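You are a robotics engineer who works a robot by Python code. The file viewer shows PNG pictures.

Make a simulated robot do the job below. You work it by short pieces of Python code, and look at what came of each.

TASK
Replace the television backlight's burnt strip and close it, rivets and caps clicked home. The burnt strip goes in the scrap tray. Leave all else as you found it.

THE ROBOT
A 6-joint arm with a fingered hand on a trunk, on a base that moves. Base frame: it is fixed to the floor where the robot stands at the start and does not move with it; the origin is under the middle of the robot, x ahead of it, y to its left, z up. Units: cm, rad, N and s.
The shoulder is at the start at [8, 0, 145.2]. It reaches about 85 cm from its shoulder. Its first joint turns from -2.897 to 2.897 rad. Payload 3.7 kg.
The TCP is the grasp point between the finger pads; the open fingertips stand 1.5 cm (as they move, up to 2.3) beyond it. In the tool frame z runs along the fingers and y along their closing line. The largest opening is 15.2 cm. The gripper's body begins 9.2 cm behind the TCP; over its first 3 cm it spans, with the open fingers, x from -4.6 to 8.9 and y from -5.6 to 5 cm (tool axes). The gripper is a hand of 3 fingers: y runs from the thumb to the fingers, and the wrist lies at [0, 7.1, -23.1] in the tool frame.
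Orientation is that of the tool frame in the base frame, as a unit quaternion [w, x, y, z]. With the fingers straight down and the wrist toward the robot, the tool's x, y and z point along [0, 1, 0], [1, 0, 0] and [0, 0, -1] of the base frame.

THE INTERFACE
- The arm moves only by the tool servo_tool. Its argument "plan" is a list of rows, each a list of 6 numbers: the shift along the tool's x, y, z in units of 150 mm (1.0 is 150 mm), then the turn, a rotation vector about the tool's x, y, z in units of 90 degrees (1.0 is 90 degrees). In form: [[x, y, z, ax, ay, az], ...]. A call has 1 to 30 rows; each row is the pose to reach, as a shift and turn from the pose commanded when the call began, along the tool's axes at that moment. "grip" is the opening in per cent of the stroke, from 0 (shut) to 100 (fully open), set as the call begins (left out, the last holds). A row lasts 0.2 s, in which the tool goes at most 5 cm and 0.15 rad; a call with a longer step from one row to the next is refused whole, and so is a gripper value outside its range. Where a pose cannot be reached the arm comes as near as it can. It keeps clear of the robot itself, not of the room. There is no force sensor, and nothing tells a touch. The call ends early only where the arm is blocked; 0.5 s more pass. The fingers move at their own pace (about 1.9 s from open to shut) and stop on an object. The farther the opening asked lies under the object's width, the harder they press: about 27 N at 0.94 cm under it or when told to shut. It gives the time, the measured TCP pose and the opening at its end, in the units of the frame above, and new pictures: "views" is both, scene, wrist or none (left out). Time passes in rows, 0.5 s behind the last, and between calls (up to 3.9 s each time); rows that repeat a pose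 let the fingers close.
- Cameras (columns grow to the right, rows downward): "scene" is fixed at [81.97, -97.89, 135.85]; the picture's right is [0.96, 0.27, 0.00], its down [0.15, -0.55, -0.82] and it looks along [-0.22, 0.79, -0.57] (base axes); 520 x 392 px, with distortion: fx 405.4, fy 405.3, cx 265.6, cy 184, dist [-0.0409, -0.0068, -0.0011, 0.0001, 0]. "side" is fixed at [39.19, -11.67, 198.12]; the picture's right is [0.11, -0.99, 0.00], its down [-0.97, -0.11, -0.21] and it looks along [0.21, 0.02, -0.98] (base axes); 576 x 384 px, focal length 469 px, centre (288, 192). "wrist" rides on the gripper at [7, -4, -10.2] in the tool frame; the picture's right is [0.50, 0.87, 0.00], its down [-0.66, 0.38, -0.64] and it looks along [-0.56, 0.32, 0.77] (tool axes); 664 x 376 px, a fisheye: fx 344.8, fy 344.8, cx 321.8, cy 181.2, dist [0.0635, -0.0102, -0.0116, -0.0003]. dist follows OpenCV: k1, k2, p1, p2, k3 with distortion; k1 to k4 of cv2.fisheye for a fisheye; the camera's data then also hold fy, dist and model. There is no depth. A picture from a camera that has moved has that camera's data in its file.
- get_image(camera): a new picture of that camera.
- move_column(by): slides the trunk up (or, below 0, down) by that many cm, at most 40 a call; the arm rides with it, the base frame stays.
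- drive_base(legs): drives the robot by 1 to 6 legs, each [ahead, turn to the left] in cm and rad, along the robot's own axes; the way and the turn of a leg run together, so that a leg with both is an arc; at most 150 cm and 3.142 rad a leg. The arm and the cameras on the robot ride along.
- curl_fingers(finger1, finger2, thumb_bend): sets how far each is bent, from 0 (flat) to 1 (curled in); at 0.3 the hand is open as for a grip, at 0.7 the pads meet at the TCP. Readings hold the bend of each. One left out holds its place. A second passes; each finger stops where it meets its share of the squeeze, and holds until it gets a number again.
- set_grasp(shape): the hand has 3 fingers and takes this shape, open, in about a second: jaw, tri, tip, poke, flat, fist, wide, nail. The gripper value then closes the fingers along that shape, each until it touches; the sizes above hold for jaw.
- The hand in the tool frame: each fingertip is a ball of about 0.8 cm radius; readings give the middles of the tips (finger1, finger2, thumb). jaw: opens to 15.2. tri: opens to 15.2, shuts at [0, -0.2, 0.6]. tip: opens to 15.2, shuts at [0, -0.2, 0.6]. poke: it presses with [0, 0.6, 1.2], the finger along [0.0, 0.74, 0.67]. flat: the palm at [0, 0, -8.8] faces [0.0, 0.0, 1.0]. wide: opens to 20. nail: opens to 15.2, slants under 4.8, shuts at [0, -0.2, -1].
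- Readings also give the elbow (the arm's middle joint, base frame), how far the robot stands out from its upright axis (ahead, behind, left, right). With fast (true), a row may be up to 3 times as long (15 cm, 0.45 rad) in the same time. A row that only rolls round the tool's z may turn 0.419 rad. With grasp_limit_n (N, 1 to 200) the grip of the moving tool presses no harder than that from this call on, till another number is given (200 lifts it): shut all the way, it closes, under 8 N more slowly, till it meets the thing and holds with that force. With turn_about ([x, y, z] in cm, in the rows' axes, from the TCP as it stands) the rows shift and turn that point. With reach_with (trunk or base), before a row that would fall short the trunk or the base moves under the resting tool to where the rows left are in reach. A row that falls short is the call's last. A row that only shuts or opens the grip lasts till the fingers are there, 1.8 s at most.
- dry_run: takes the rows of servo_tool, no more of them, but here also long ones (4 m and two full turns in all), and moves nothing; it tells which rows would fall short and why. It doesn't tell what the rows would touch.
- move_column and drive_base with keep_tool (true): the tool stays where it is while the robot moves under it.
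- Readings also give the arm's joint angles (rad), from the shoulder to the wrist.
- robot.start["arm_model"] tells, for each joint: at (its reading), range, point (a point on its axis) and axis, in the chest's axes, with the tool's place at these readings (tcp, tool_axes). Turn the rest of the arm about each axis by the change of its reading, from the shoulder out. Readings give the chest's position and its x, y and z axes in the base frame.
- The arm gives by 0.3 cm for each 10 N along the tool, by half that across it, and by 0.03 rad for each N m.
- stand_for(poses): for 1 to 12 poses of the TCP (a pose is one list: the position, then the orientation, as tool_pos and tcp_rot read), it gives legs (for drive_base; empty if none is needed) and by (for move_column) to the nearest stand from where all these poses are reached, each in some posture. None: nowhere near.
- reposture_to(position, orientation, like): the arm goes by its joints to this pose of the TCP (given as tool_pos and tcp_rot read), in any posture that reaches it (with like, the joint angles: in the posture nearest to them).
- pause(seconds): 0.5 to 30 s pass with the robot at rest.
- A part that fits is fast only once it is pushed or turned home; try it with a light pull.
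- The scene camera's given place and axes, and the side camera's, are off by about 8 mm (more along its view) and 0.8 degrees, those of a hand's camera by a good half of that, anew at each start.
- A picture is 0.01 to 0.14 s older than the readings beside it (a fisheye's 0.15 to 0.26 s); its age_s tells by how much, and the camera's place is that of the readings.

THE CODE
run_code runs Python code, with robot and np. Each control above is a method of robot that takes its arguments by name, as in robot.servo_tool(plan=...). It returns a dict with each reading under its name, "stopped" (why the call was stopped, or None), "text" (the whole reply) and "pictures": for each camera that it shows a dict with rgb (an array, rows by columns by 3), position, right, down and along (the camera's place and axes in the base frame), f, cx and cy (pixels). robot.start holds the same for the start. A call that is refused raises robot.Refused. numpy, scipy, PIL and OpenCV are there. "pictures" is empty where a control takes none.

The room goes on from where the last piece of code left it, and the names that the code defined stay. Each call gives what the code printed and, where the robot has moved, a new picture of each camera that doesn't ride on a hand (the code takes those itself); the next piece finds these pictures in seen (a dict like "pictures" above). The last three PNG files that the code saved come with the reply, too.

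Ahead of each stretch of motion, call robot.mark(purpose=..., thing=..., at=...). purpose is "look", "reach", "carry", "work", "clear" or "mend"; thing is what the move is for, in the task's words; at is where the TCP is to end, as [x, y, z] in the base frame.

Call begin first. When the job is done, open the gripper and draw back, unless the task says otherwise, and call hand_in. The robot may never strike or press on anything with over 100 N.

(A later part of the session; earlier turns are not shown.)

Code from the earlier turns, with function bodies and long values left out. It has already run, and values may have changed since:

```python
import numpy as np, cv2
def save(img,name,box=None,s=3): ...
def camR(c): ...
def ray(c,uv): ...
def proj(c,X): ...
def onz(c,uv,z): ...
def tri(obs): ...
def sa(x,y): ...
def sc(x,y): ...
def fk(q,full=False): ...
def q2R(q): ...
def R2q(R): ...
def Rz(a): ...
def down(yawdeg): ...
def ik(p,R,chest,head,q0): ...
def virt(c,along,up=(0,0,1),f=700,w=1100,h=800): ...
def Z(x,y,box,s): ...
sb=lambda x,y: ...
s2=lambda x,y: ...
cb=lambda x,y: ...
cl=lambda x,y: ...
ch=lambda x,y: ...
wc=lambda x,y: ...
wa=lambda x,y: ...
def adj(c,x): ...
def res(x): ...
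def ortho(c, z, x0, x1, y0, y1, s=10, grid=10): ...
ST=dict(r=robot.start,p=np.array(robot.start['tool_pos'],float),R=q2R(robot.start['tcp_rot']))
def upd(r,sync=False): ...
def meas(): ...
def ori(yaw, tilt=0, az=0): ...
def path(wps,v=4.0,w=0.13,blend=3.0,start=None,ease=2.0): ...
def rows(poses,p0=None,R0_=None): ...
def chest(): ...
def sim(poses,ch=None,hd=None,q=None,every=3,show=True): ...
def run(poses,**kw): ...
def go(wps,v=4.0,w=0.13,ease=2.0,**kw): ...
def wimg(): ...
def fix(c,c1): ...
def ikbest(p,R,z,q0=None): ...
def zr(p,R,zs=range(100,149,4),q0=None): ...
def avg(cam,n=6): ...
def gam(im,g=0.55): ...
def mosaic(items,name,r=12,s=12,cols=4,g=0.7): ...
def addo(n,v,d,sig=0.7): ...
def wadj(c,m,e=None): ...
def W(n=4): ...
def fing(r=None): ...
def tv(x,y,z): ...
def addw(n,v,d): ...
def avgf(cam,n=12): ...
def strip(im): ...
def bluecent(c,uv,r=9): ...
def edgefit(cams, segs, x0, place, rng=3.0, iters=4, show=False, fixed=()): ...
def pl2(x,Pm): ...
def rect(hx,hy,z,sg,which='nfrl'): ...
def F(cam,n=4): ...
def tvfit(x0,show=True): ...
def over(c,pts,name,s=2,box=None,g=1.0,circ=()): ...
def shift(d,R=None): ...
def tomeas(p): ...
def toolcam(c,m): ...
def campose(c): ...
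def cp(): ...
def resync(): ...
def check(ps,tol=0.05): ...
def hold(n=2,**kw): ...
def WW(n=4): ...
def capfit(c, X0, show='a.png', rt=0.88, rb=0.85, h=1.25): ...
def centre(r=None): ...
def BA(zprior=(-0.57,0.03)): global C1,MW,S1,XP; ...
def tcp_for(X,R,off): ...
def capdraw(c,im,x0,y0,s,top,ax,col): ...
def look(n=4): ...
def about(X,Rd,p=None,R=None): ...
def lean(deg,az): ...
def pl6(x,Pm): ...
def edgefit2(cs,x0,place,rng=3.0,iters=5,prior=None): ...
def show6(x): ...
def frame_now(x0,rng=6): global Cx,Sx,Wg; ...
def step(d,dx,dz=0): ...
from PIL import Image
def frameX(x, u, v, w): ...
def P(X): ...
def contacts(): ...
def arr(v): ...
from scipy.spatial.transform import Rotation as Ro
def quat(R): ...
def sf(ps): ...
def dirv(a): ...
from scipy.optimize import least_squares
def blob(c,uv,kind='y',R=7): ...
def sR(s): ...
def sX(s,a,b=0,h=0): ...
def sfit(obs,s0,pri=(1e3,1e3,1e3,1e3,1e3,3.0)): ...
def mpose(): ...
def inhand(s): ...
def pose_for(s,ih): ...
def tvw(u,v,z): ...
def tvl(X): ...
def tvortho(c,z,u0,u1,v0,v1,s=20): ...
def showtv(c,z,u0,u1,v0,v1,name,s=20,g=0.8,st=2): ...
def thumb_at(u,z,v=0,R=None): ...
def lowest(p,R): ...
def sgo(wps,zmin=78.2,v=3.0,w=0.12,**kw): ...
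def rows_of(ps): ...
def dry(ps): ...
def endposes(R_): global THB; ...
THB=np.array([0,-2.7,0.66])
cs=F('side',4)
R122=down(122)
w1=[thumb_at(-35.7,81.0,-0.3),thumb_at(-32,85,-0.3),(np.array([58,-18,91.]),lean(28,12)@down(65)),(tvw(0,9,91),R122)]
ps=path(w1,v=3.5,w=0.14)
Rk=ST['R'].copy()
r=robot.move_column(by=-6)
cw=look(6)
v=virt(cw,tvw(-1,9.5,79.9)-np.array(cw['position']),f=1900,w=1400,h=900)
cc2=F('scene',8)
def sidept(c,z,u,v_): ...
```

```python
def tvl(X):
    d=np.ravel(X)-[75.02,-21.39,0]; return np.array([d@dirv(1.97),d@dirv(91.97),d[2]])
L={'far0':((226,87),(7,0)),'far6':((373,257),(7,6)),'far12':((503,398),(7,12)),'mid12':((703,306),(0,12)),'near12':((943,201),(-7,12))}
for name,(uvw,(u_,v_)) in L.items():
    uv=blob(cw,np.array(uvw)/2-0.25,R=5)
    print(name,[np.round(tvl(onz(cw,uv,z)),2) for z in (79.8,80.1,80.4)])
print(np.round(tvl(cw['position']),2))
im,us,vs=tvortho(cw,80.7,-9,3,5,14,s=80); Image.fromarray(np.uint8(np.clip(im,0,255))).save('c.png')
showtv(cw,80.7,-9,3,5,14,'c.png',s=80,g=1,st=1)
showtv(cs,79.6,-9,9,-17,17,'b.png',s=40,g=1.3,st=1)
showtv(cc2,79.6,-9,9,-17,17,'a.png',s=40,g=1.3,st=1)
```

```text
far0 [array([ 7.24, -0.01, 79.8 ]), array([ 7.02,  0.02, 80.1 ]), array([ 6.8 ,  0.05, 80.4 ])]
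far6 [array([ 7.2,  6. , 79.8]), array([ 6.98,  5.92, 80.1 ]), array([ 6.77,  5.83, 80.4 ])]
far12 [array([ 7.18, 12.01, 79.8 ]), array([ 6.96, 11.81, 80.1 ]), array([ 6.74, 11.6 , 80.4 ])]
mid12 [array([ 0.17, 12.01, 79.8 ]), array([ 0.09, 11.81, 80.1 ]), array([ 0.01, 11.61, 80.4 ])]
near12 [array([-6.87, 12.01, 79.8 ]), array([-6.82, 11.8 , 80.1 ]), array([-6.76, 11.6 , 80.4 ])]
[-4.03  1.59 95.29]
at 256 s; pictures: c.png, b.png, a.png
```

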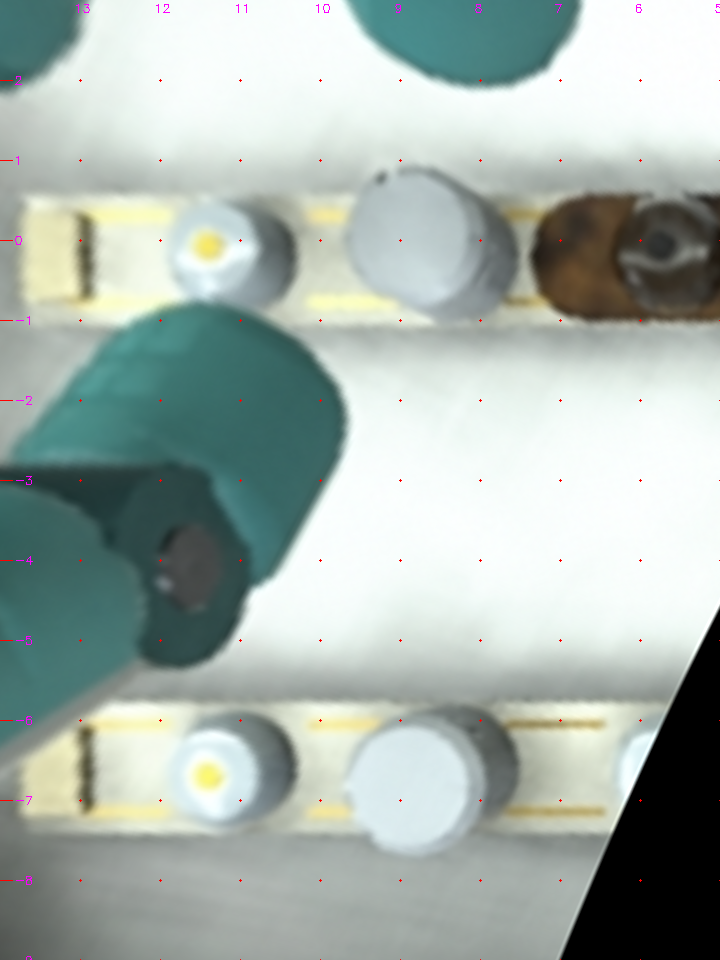

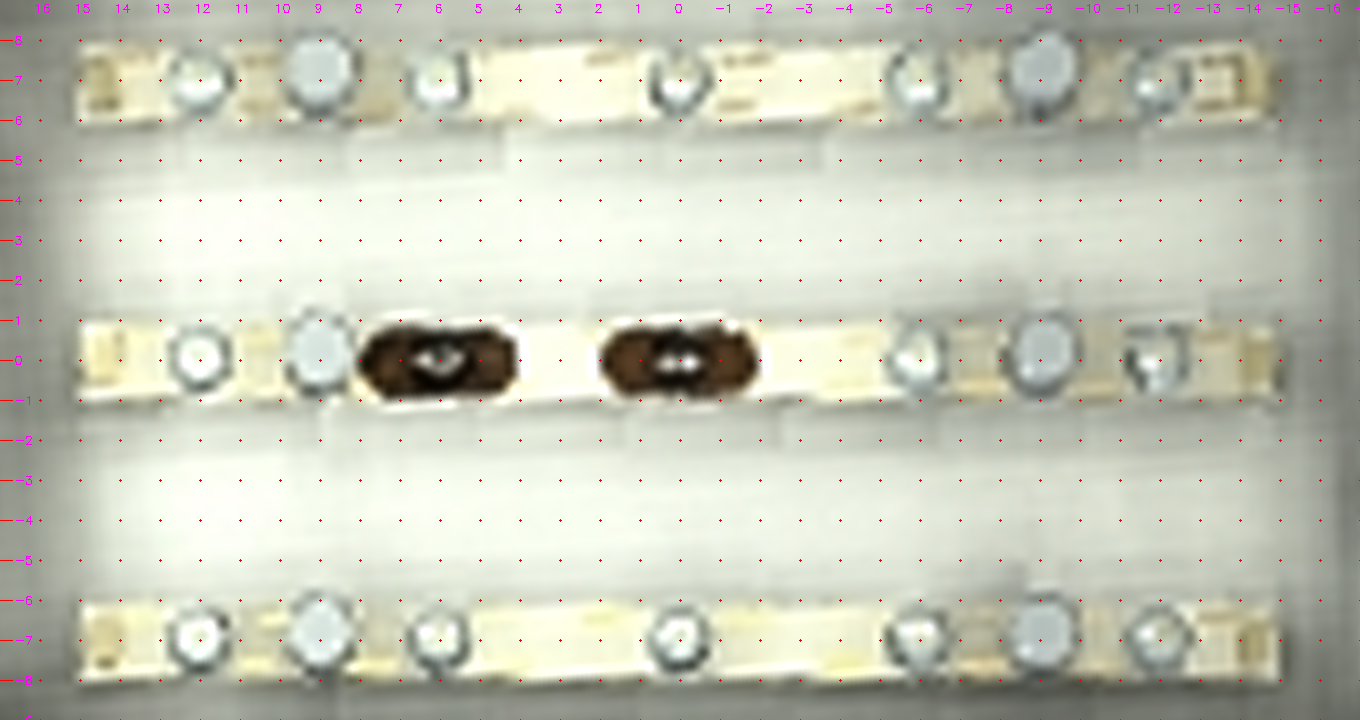

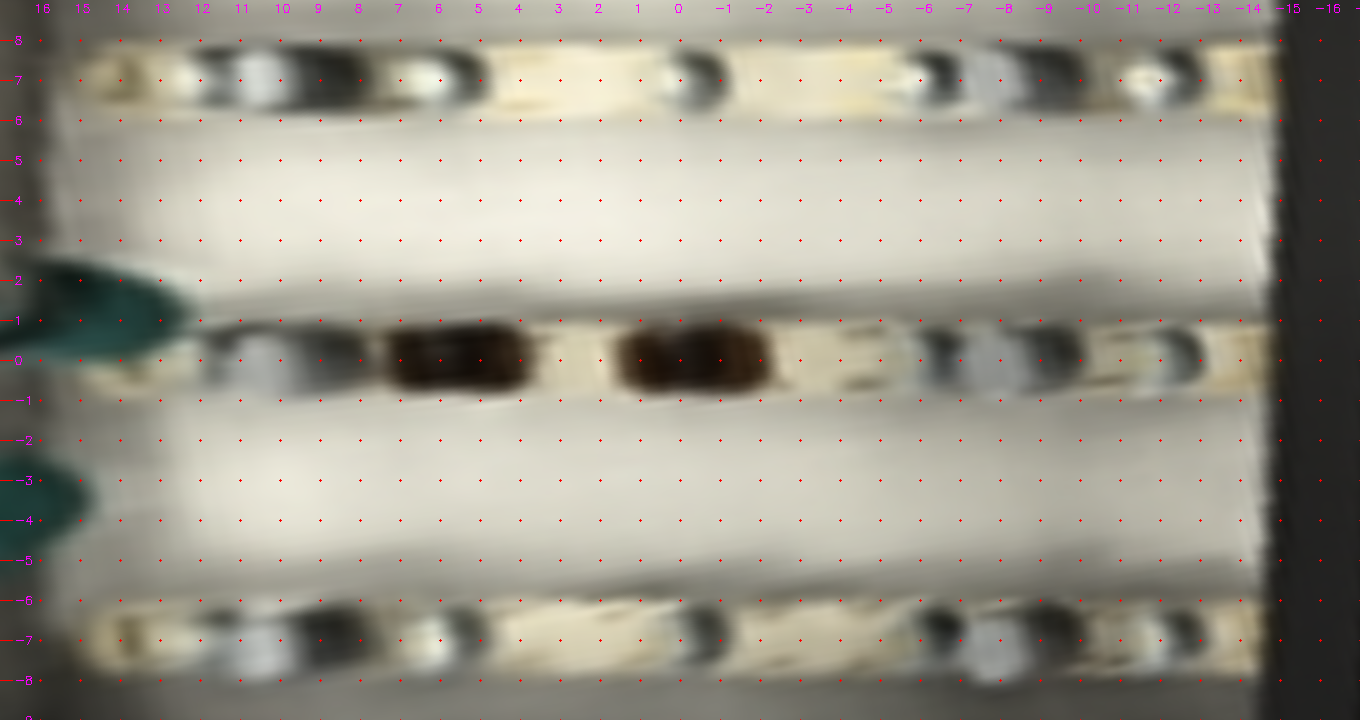

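```python
ZS=79.17; ZR=80.37
sgo([(ST['p']+[0.02,0.03,-4.33],ST['R'])],v=1.3,grip=19)
cw=look(5); fing(); print(np.round(tvl(cp()[0]),2),ST['r']['chest axes'][2])
save(cw['rgb'],'a.png',s=2)
def dots(cw,lst,z=79.84):
    out=[]
    for u_,v_ in lst:
        uv=np.ravel(proj(cw,tvw(u_,v_,z)))
        if 4<uv[0]<660 and 4<uv[1]<372:
            b=blob(cw,uv,R=8); out.append((u_,v_,b)); print((u_,v_),np.round(tvl(onz(cw,b,z))[:2]-[u_,v_],2))
    return out
dots(cw,[(7,0),(7,6),(7,12),(0,12),(-7,12),(-7,6)])
```

```text
rows 6 lowest 83.91 end z-axis [-0.  0. -1.]
t 257.1 at [ 74.82 -12.37  80.75] err [ 0.13 -0.04 -0.01] rot 0.011 gap 2.97 q [-0.4   0.68  1.03 -0.61 -1.36 -2.05]
bend [0.62, 0.63, 0.62] tips tool [[1.98, 1.06, 0.53], [-1.93, 1.07, 0.71], [-0.03, -2.23, 0.59]] 
 world [[72.59, -12.51, 80.18], [75.89, -10.41, 80.05], [76.04, -14.22, 80.16]]
[ 0.11  9.19 80.87] [-0.0004, 0.0, 1.0]
(7, 0) [0.29 0.15]
(7, 6) [-0.08 -0.15]
(7, 12) [0.25 0.33]
(0, 12) [0.18 0.35]
(-7, 12) [0.04 0.33]
(-7, 6) [0.03 0.22]
at 258 s; pictures: scene, side, a.png
```

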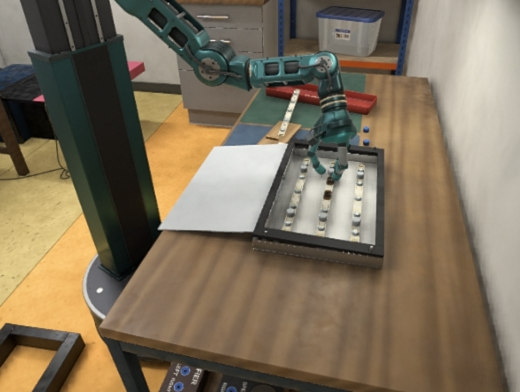

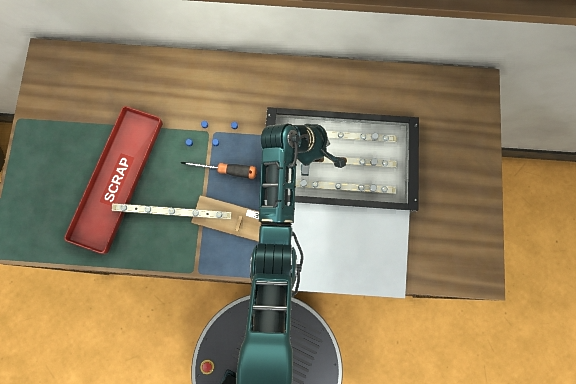

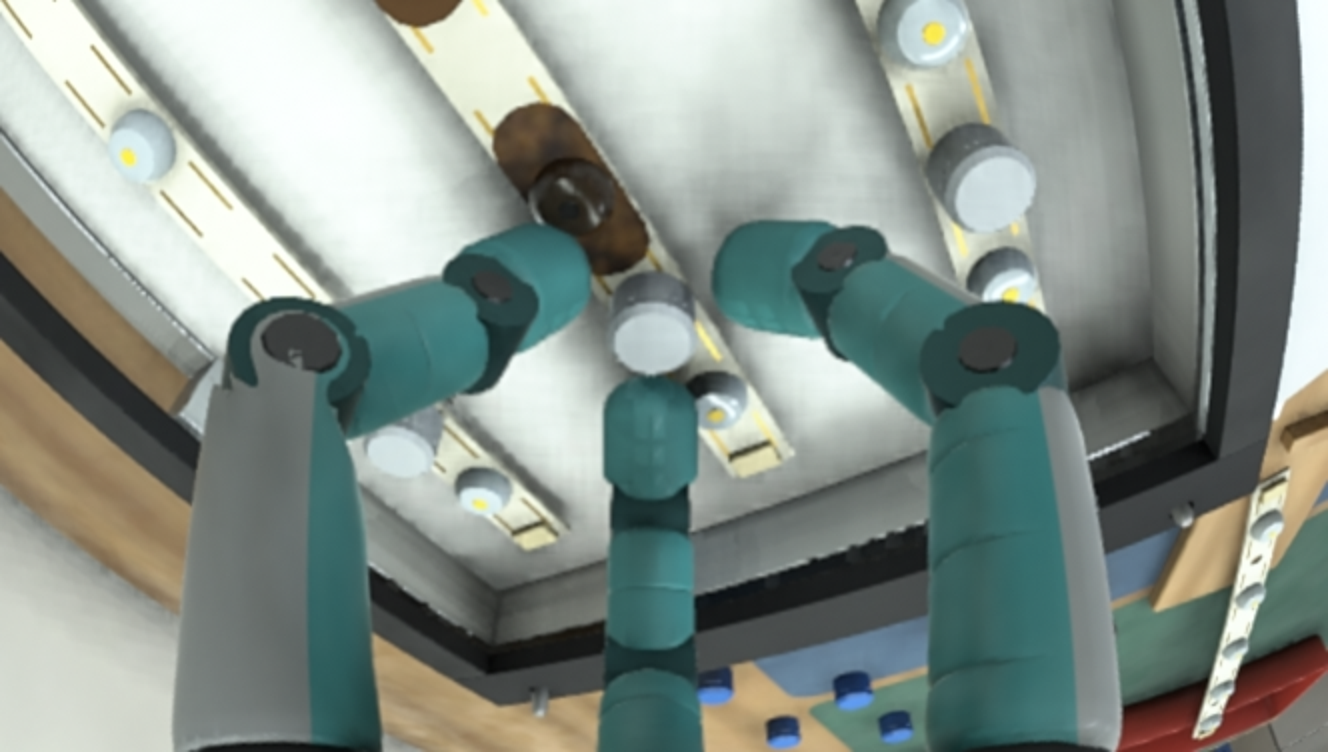

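```python
hold(2,grip=6.5); r=robot.pause(seconds=0.5); upd(r); fing(); print(r['finger_gap'])
cwg=WW(3)
robot.mark(purpose="work",thing="rivet",at=[74.7,-12.4,83.8])
sgo([(ST['p']+[0,0,3.0],ST['R'])],v=0.6)
cw=look(5); fing(); print(ST['r']['chest axes'][2])
Image.fromarray(np.uint8(np.hstack([cwg['rgb'][60:260,220:430],cw['rgb'][60:260,220:430]]))).resize((1680,800),Image.BICUBIC).save('a.png')
cc=F('scene',6); save(gam(cc['rgb'],1.0),'b.png',s=12,box=(295,135,375,205))
```

```text
t 258.5 at [ 74.82 -12.33  80.73] err [ 0.13  0.   -0.03] rot 0.013 gap 1.62 q [-0.4   0.68  1.03 -0.61 -1.36 -2.05]
bend [0.67, 0.68, 0.66] tips tool [[1.15, 0.75, 0.43], [-1.17, 0.75, 0.43], [-0.05, -1.38, 0.36]] 
 world [[73.4, -12.3, 80.34], [75.36, -11.06, 80.36], [75.55, -13.46, 80.42]]
1.78
rows 7 lowest 84.06 end z-axis [-0.  0. -1.]
t 260.7 at [ 74.65 -12.3   83.72] err [-0.04  0.03 -0.04] rot 0.009 gap 1.73 q [-0.4   0.68  1.13 -0.6  -1.45 -2.11]
bend [0.67, 0.68, 0.66] tips tool [[1.15, 0.75, 0.43], [-1.09, 0.67, 0.38], [-0.05, -1.38, 0.36]] 
 world [[73.28, -12.28, 83.29], [75.22, -11.15, 83.36], [75.43, -13.44, 83.37]]
[0.0001, 0.0, 1.0]
at 261 s; pictures: scene, side, a.png, b.png
```

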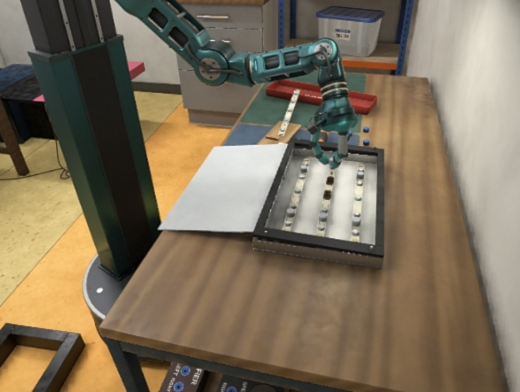

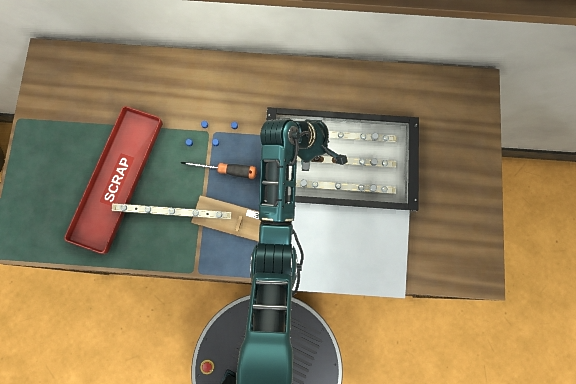

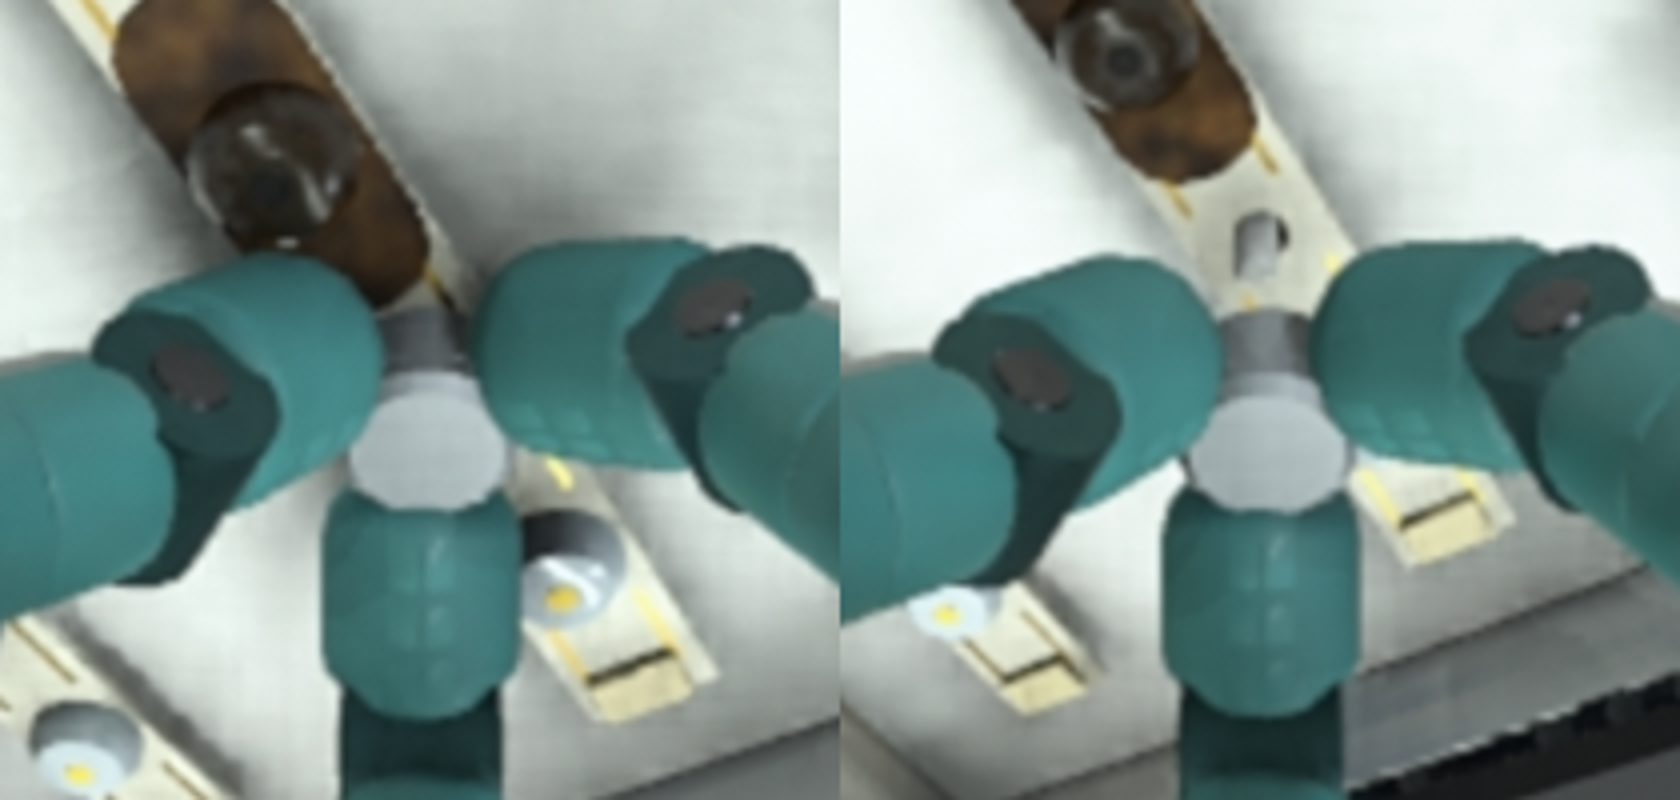

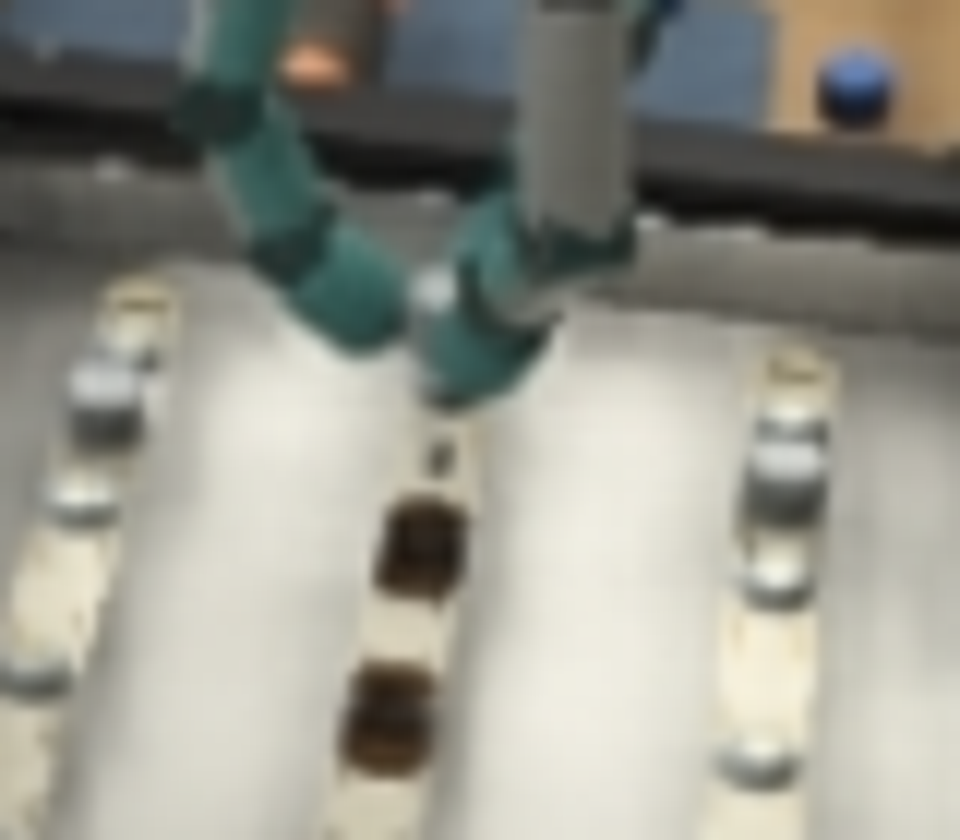

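```python
CWG1=cwg; CHELD1=cw
E1=tvl(ST['p'])-np.array([0.0,9.0,83.73]); print(E1)   # commanded minus true
pA=tvw(0,18.8,83.72)+(ST['p']-tvw(0,9,83.73)); pB=tvw(-1,-18.8,83.72)+(ST['p']-tvw(0,9,83.73))
zr(pA,R122,zs=range(100,149,2)); zr(pB,R122,zs=range(100,149,2))
robot.mark(purpose="carry",thing="rivet",at=[float(a) for a in pA])
sgo([(ST['p']+[0,1.5,1.3],ST['R']),(pA+[0,-0.5,1.4],ST['R']),(pA+[0,0,0.5],ST['R'])],v=2.2)
sgo([(pA+[0,0,-0.1],ST['R'])],v=0.4); print(ST['r']['chest axes'][2])
hold(2,grip=19)
cw=look(4); fing(); save(cw['rgb'],'a.png',s=2)
```

```text
[-0.02  0.07  0.03]
[74.35 -2.54 83.75] z 106 138 q [-0.59  1.01  1.34 -0.73 -1.99 -2.31] [-0.59  0.85  0.4  -0.74 -1.14 -1.59] elbow [50. -2. 91.]
[ 74.65 -40.15  83.75] z 100 130 q [ 0.11  1.26  0.99 -0.35 -1.63 -2.72] [ 0.11  1.08  0.24 -0.52 -0.76 -2.31] elbow [ 51. -24.  93.]
rows 7 lowest 87.26 end z-axis [-0.  0. -1.]
t 263.1 at [74.26 -2.59 84.2 ] err [-0.09 -0.05 -0.05] rot 0.009 gap 1.73 q [-0.59  0.73  1.06 -0.65 -1.54 -1.94]
rows 4 lowest 86.8 end z-axis [-0.  0. -1.]
t 264.4 at [74.39 -2.65 83.7 ] err [ 0.04 -0.11  0.05] rot 0.009 gap 1.75 q [-0.59  0.73  1.04 -0.65 -1.52 -1.93]
[-0.0003, 0.0001, 1.0]
t 265.7 at [74.33 -2.7  83.73] err [-0.02 -0.16  0.08] rot 0.009 gap 2.94 q [-0.59  0.73  1.04 -0.65 -1.52 -1.93]
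bend [0.64, 0.65, 0.63] tips tool [[1.83, 1.01, 0.5], [-1.62, 0.86, 0.55], [0.04, -1.97, 0.39]] 
 world [[72.28, -2.72, 83.24], [75.27, -1.01, 83.22], [75.38, -4.29, 83.37]]
at 266 s; pictures: scene, side, a.png
```

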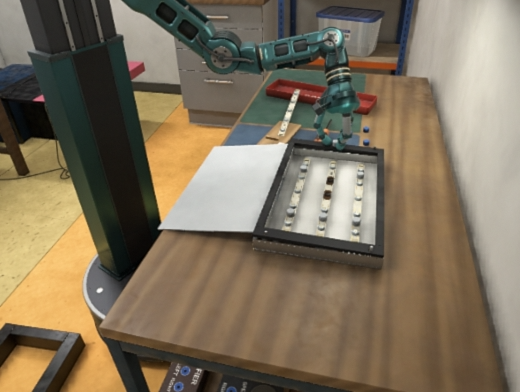

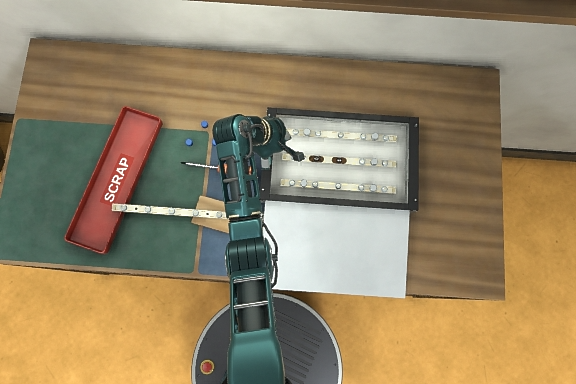

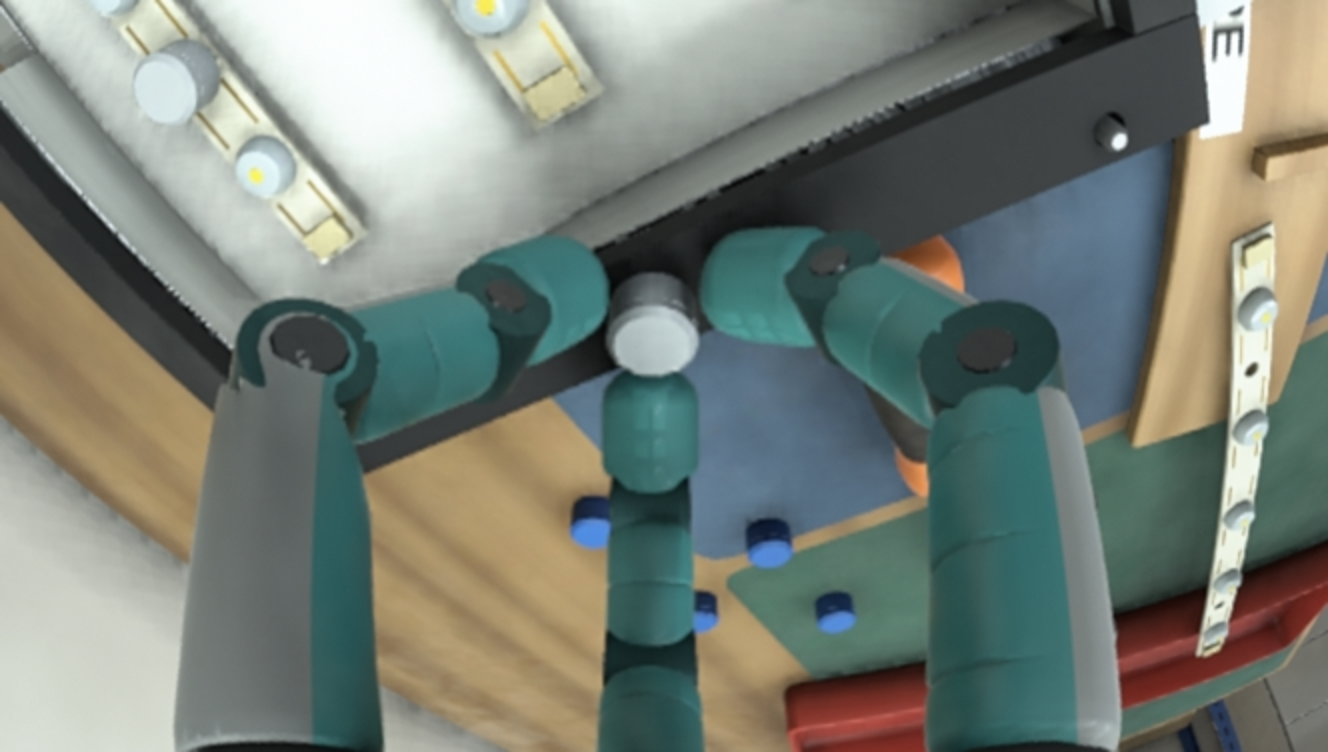

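```python
robot.mark(purpose="clear",thing="rivet",at=[74.4,-2.6,86.2])
hold(1,grip=28); fing()
robot.mark(purpose="reach",thing="rivet",at=[75.3,-30.4,80.7])
p2=tvw(0,-9,83.6)
sgo([(ST['p']+[0,0,2.6],ST['R']),(tvw(0,-7.5,86.0),ST['R']),(p2,ST['R'])],v=3.5)
cw=look(5); fing(); save(cw['rgb'],'a.png',s=2)
ZD=79.84
def pnp(cw,extra=(),show=False,skip=()):
    # refine the wrist camera's pose on the LED dots of the fixed strips; returns corrected camera and tool pose
    from copy import copy
    def cam(q):
        c=dict(cw); Rr=Ro.from_rotvec(q[3:]).as_matrix()
        c['position']=np.array(cw['position'])+q[:3]
        for k in ('right','down','along'): c[k]=Rr@np.array(cw[k])
        return c
    ob=[]
    for u_ in (7,-7):
        for v_ in (-12,-6,0,6,12):
            if (u_,v_) in skip: continue
            X_=tvw(u_,v_,ZD); uv=np.ravel(proj(cw,X_))
            if not(6<uv[0]<658 and 6<uv[1]<370) or (X_-cw['position'])@np.array(cw['along'])<1: continue
            im=cw['rgb'].astype(float); a_,b_=int(uv[0]),int(uv[1]); pt=im[b_-6:b_+7,a_-6:a_+7]
            yl=(pt[...,0]+pt[...,1])/2-pt[...,2]
            if yl.max()<60 or pt.mean()<130: continue
            j=np.unravel_index(np.argmax(yl),yl.shape)
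            ob.append((X_,blob(cw,(a_-6+j[1],b_-6+j[0]),R=6),(u_,v_)))
    ob+=list(extra)
    def f(q): 
        c=cam(q); return np.concatenate([(np.ravel(proj(c,X_))-uv)/0.25 for X_,uv,_ in ob]+[q[:3]/0.15,q[3:]/0.006])
    o=least_squares(f,np.zeros(6),loss='soft_l1',f_scale=2); c=cam(o.x)
    p0,R0_=cp(); Rr=Ro.from_rotvec(o.x[3:]).as_matrix()
    p=np.array(c['position'])+Rr@(p0-np.array(cw['position'])); R=Rr@R0_
    print('pnp n',len(ob),[k for _,_,k in ob],'res',np.round(np.abs(o.fun[:-6]).max()*0.25,2),'tcp(uvz)',np.round(tvl(p),2),'tilt(uv)',np.round([R[:,2]@dirv(1.97),R[:,2]@dirv(91.97)],3))
    return c,p,R
c_w,p_t,R_t=pnp(cw); print(np.round(tvl(ST['p']),2))
```

```text
t 267.3 at [74.4  -2.55 83.78] err [ 0.05 -0.01  0.13] rot 0.009 gap 4.56 q [-0.59  0.73  1.03 -0.65 -1.52 -1.93]
bend [0.57, 0.59, 0.58] tips tool [[2.88, 1.74, 0.63], [-2.52, 1.54, 0.63], [0.03, -3.07, 0.55]] 
 world [[71.04, -2.61, 83.13], [75.71, 0.1, 83.17], [76.02, -5.16, 83.23]]
rows 11 lowest 86.75 end z-axis [-0.  0. -1.]
t 269.9 at [ 75.39 -30.46  83.43] err [ 0.06 -0.08 -0.17] rot 0.012 gap 4.36 q [-0.05  0.8   0.89 -0.47 -1.17 -2.35]
bend [0.59, 0.59, 0.58] tips tool [[2.67, 1.47, 0.59], [-2.65, 1.44, 0.6], [0.03, -3.07, 0.55]] 
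 world [[72.35, -30.65, 82.81], [76.87, -27.83, 82.86], [77.01, -33.08, 82.88]]
pnp n 3 [(7, -6), (7, 0), (-7, -6)] res 0.22 tcp(uvz) [ 0.08 -9.05 83.34] tilt(uv) [0.01 0.01]
[-0.  -9.  83.6]
at 270 s; pictures: scene, side, a.png
```

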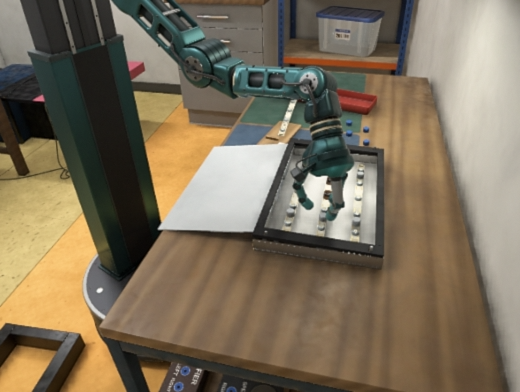

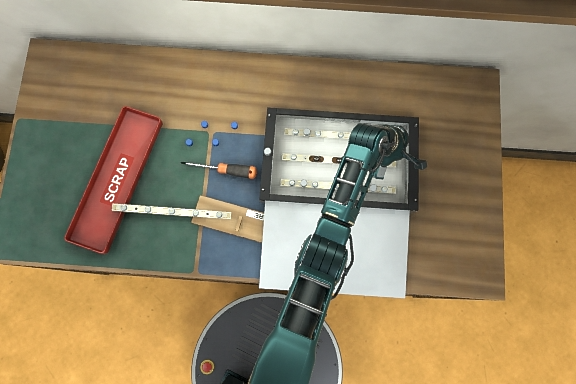

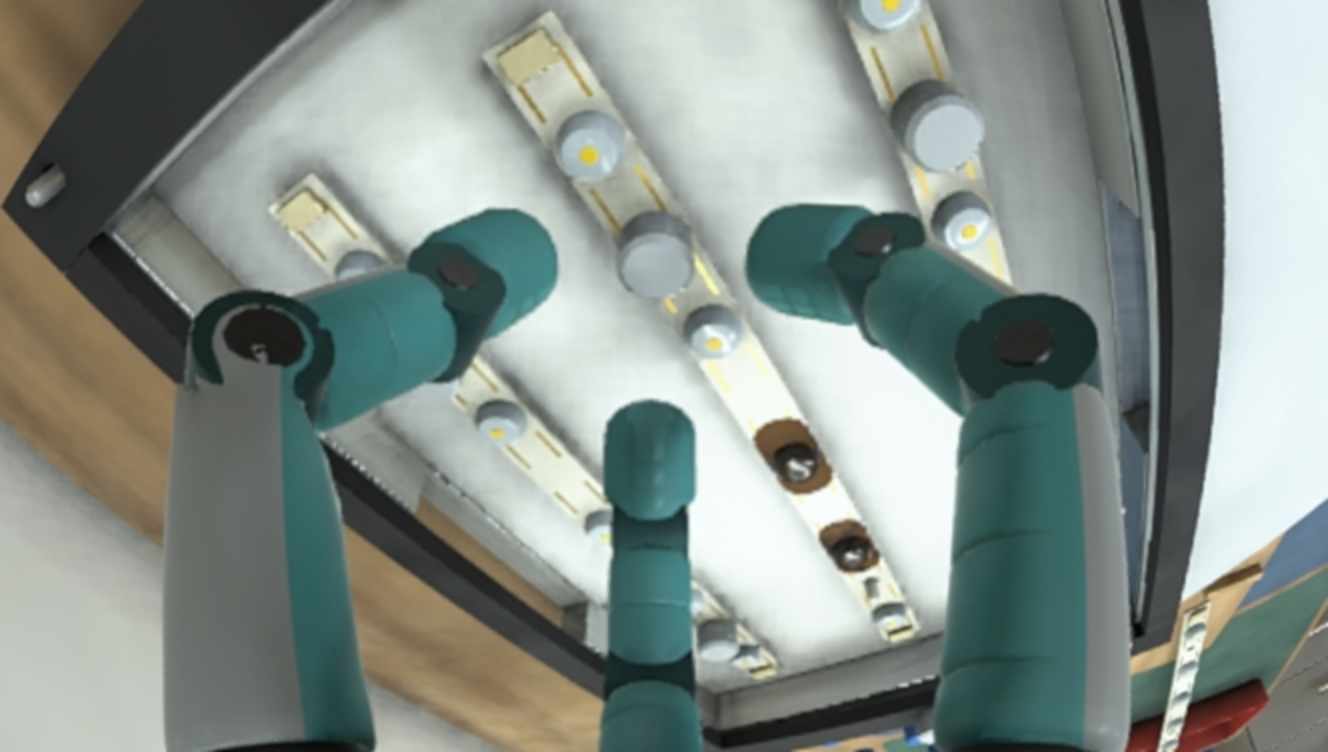

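```python
CR2=cw
sgo([(ST['p']+[-0.07,0.05,-2.63],ST['R'])],v=1.0,grip=19)
cw=look(4); c_w,p_t,R_t=pnp(cw); print(ST['r']['chest axes'][2])
assert abs(tvl(p_t)[0])<0.25 and abs(tvl(p_t)[1]+9)<0.25 and abs(tvl(p_t)[2]-80.72)<0.2
hold(2,grip=6.5); cwg=look(4); fing(); print(ST['r']['finger_gap']); CWG2=cwg; pnp(cwg)
robot.mark(purpose="work",thing="rivet",at=[75.3,-30.4,83.8])
sgo([(ST['p']+[0,0,3.0],ST['R'])],v=0.7)
cw=look(5); fing(); CHELD2=cw; c_w,p_t,R_t=pnp(cw)
Image.fromarray(np.uint8(np.hstack([cwg['rgb'][60:260,220:430],cw['rgb'][60:260,220:430]]))).resize((1680,800),Image.BICUBIC).save('a.png')
```

```text
rows 5 lowest 84.12 end z-axis [-0.  0. -1.]
t 271.7 at [ 75.34 -30.4   80.84] err [ 0.08 -0.07 -0.13] rot 0.012 gap 2.96 q [-0.05  0.8   0.78 -0.5  -1.08 -2.29]
pnp n 4 [(7, -6), (7, 0), (-7, -12), (-7, -6)] res 0.55 tcp(uvz) [-0.02 -9.06 80.75] tilt(uv) [0.   0.01]
[-0.0001, 0.0001, 1.0]
t 273.7 at [ 75.49 -30.45  80.74] err [ 0.23 -0.12 -0.23] rot 0.013 gap 1.8 q [-0.05  0.8   0.78 -0.5  -1.07 -2.29]
bend [0.67, 0.67, 0.66] tips tool [[1.17, 0.81, 0.47], [-1.24, 0.74, 0.52], [-0.06, -1.34, 0.41]] 
 world [[74.07, -30.39, 80.26], [76.15, -29.16, 80.24], [76.26, -31.55, 80.33]]
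1.8
pnp n 4 [(7, -6), (7, 0), (-7, -12), (-7, -6)] res 0.11 tcp(uvz) [ 0.   -9.04 80.63] tilt(uv) [0.01 0.01]
rows 7 lowest 84.26 end z-axis [-0.  0. -1.]
t 275.9 at [ 75.32 -30.47  83.72] err [ 0.06 -0.14 -0.25] rot 0.012 gap 1.8 q [-0.05  0.79  0.92 -0.47 -1.19 -2.36]
bend [0.68, 0.68, 0.66] tips tool [[1.17, 0.81, 0.47], [-1.24, 0.74, 0.52], [0.08, -1.3, 0.46]] 
 world [[73.9, -30.42, 83.24], [75.98, -29.19, 83.21], [75.95, -31.62, 83.26]]
pnp n 4 [(7, -12), (7, -6), (7, 0), (-7, -6)] res 0.14 tcp(uvz) [-0.1  -9.05 83.68] tilt(uv) [0.01 0.01]
at 276 s; pictures: scene, side, a.png
```

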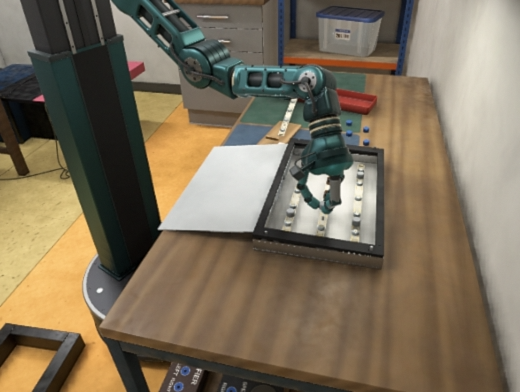

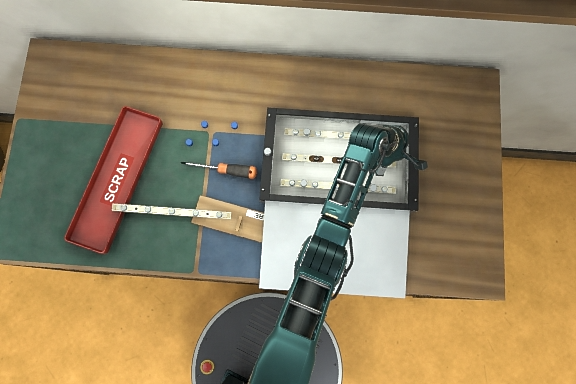

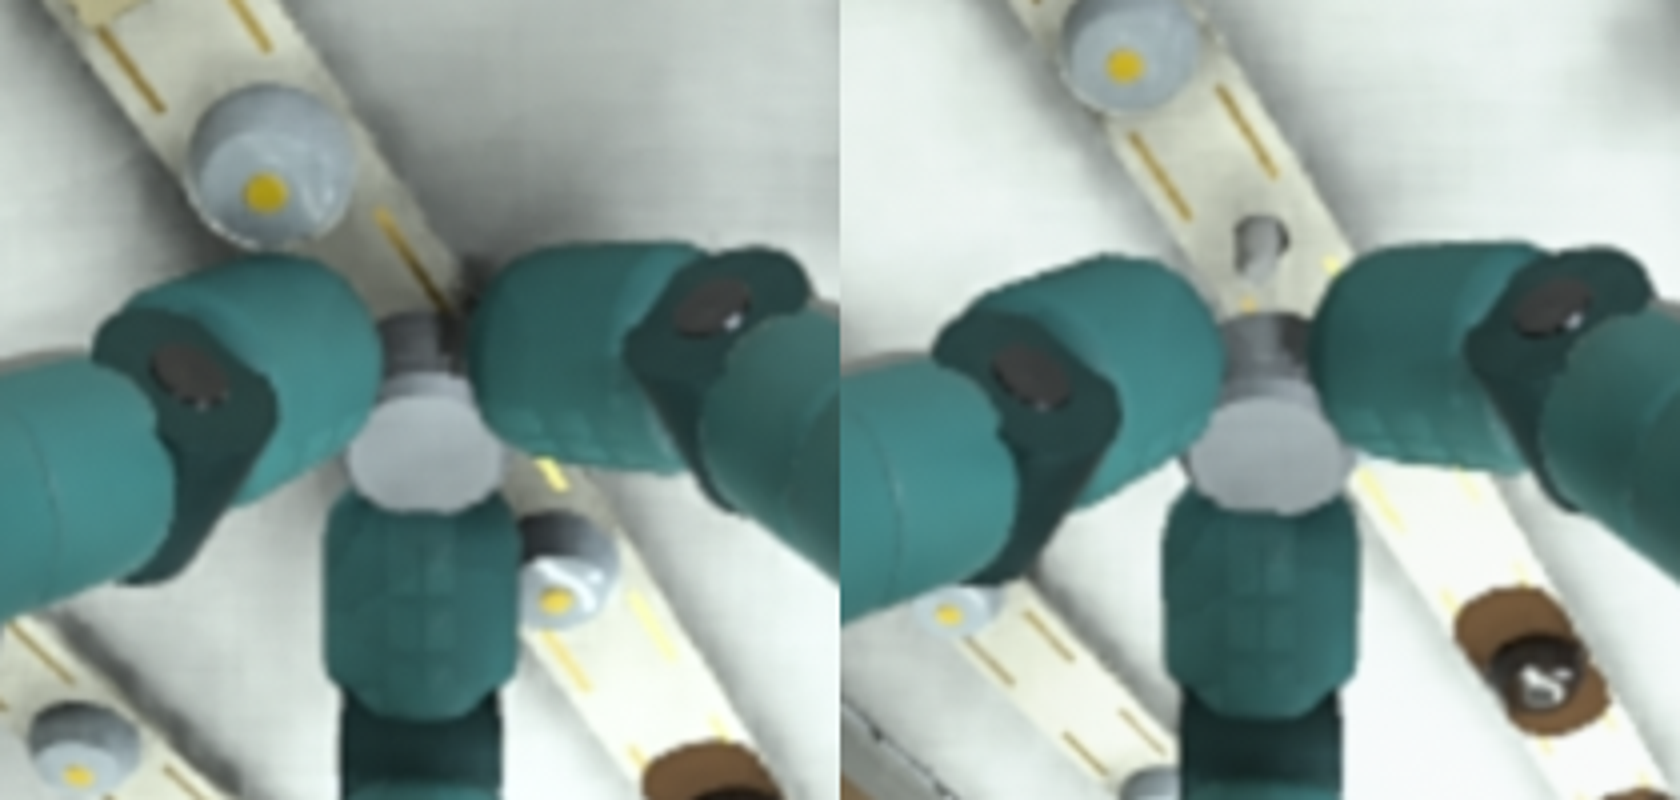

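```python
off=ST['p']-p_t
pB=tvw(-1.5,-18.75,83.64)+off
robot.mark(purpose="carry",thing="rivet",at=[float(a) for a in pB])
sgo([(ST['p']+[0,-1.5,1.3],ST['R']),(pB+[0,0.5,1.4],ST['R']),(pB+[0,0,0.5],ST['R'])],v=2.2)
sgo([(pB+[0,0,-0.08],ST['R'])],v=0.4); print(ST['r']['chest axes'][2])
robot.mark(purpose="clear",thing="rivet",at=[74.1,-40.2,86.2])
hold(2,grip=28)
cw=look(4); fing(); save(cw['rgb'],'a.png',s=2)
```

```text
rows 7 lowest 87.47 end z-axis [-0.  0. -1.]
t 278.3 at [ 74.24 -40.17  84.21] err [ 0.05 -0.1  -0.22] rot 0.013 gap 1.8 q [ 0.12  0.94  0.63 -0.41 -0.99 -2.47]
rows 4 lowest 87.0 end z-axis [-0.  0. -1.]
t 279.3 at [ 74.23 -40.22  83.66] err [ 0.04 -0.15 -0.19] rot 0.012 gap 1.8 q [ 0.12  0.94  0.61 -0.41 -0.96 -2.46]
[0.0001, -0.0001, 1.0]
t 281.2 at [ 74.37 -40.13  83.99] err [ 0.18 -0.06  0.14] rot 0.010 gap 4.44 q [ 0.12  0.95  0.59 -0.41 -0.96 -2.46]
bend [0.58, 0.59, 0.59] tips tool [[2.68, 1.57, 0.72], [-2.5, 1.42, 0.58], [-0.05, -2.89, 0.6]] 
 world [[71.22, -40.37, 83.15], [75.67, -37.72, 83.33], [75.91, -42.67, 83.28]]
at 282 s; pictures: scene, side, a.png
```

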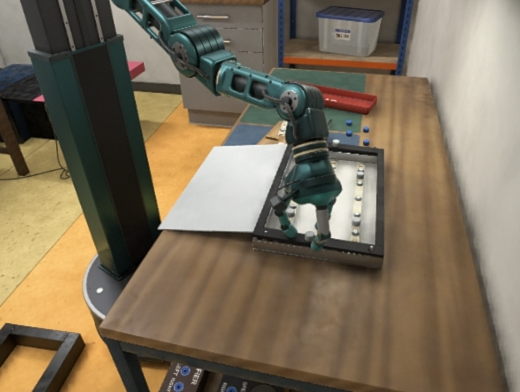

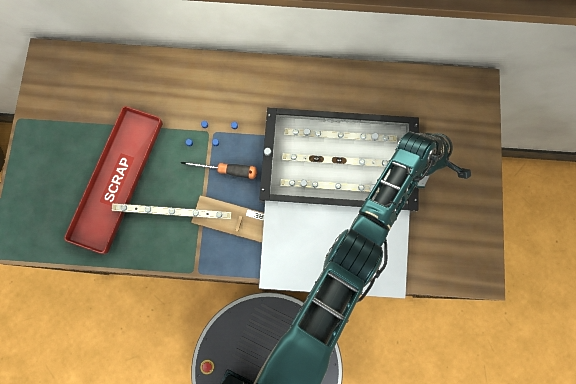

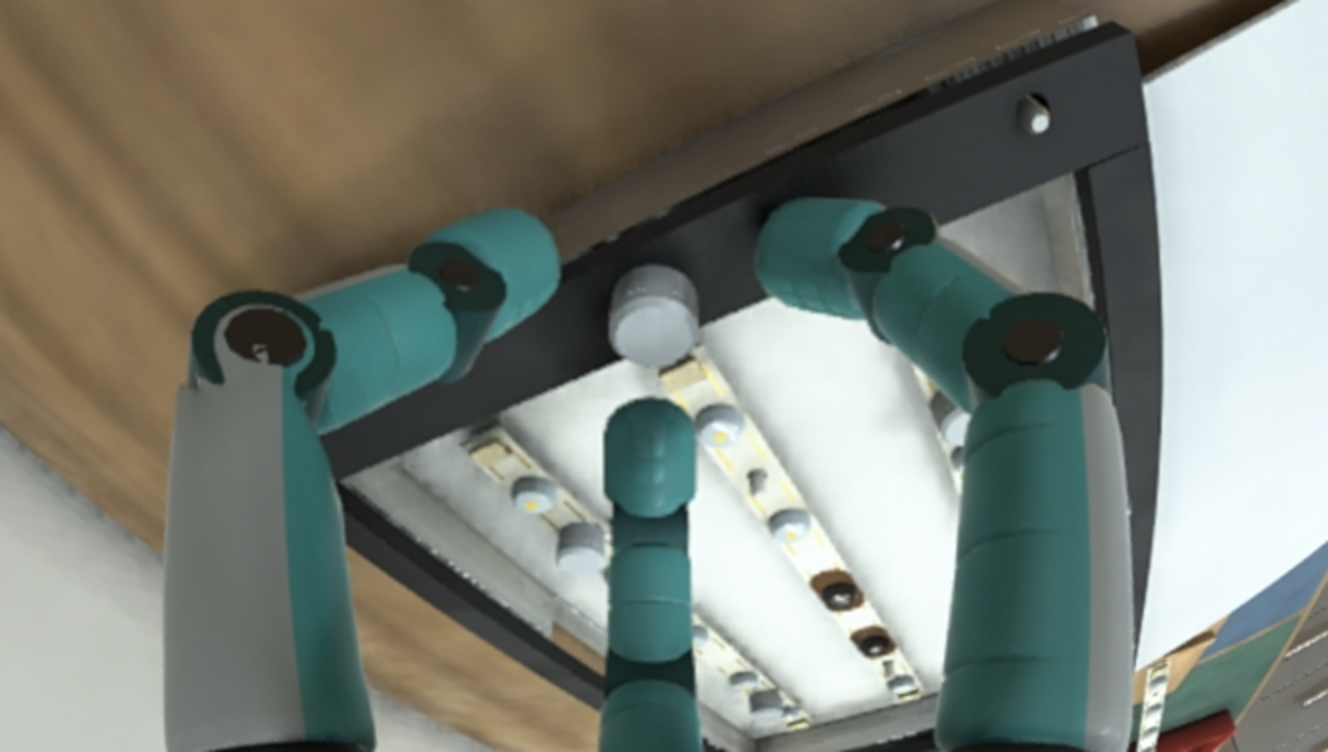

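```python
sgo([(ST['p']+[0,0,2.8],ST['R'])],v=1.8)
r=robot.set_grasp(shape='nail'); upd(r)
pg=tvw(0.55,1.0,78.0)
robot.mark(purpose="reach",thing="burnt strip",at=[float(a) for a in pg])
sgo([(tvw(0.55,-3,85.5)+off,R122),(tvw(0.55,1.0,81.3)+off,R122)],v=3.2,grip=30)
cw=look(5); fing(); save(cw['rgb'],'a.png',s=2); c_w,p_t,R_t=pnp(cw); print(np.round(tvl(ST['p']),2))
CB1=c_w
v=virt(c_w,tvw(0,4,79)-np.array(c_w['position']),f=1500,w=1400,h=900)
Image.fromarray(np.uint8(np.clip(arr(v),0,255))).save('b.png')
```

```text
rows 4 lowest 87.35 end z-axis [-0.  0. -1.]
t 282.8 at [ 74.21 -40.18  86.4 ] err [ 0.02 -0.11 -0.25] rot 0.012 gap 4.2 q [ 0.12  0.92  0.75 -0.38 -1.08 -2.51]
rows 9 lowest 84.74 end z-axis [ 0.  0. -1.]
t 286.0 at [ 75.58 -20.41  81.57] err [ 0.02 -0.15 -0.02] rot 0.010 gap 4.73 q [-0.24  0.72  0.98 -0.56 -1.27 -2.18]
bend [0.63, 0.63, 0.49] tips tool [[2.71, 1.51, -1.03], [-2.62, 1.52, -1.07], [0.07, -3.07, -1.01]] 
 world [[72.47, -20.58, 82.55], [76.97, -17.72, 82.65], [77.15, -23.04, 82.56]]
pnp n 4 [(7, -6), (7, 0), (7, 6), (-7, 0)] res 0.11 tcp(uvz) [ 0.59  0.89 81.46] tilt(uv) [0.   0.01]
[ 0.58  1.11 81.59]
at 286 s; pictures: scene, side, a.png, b.png
```

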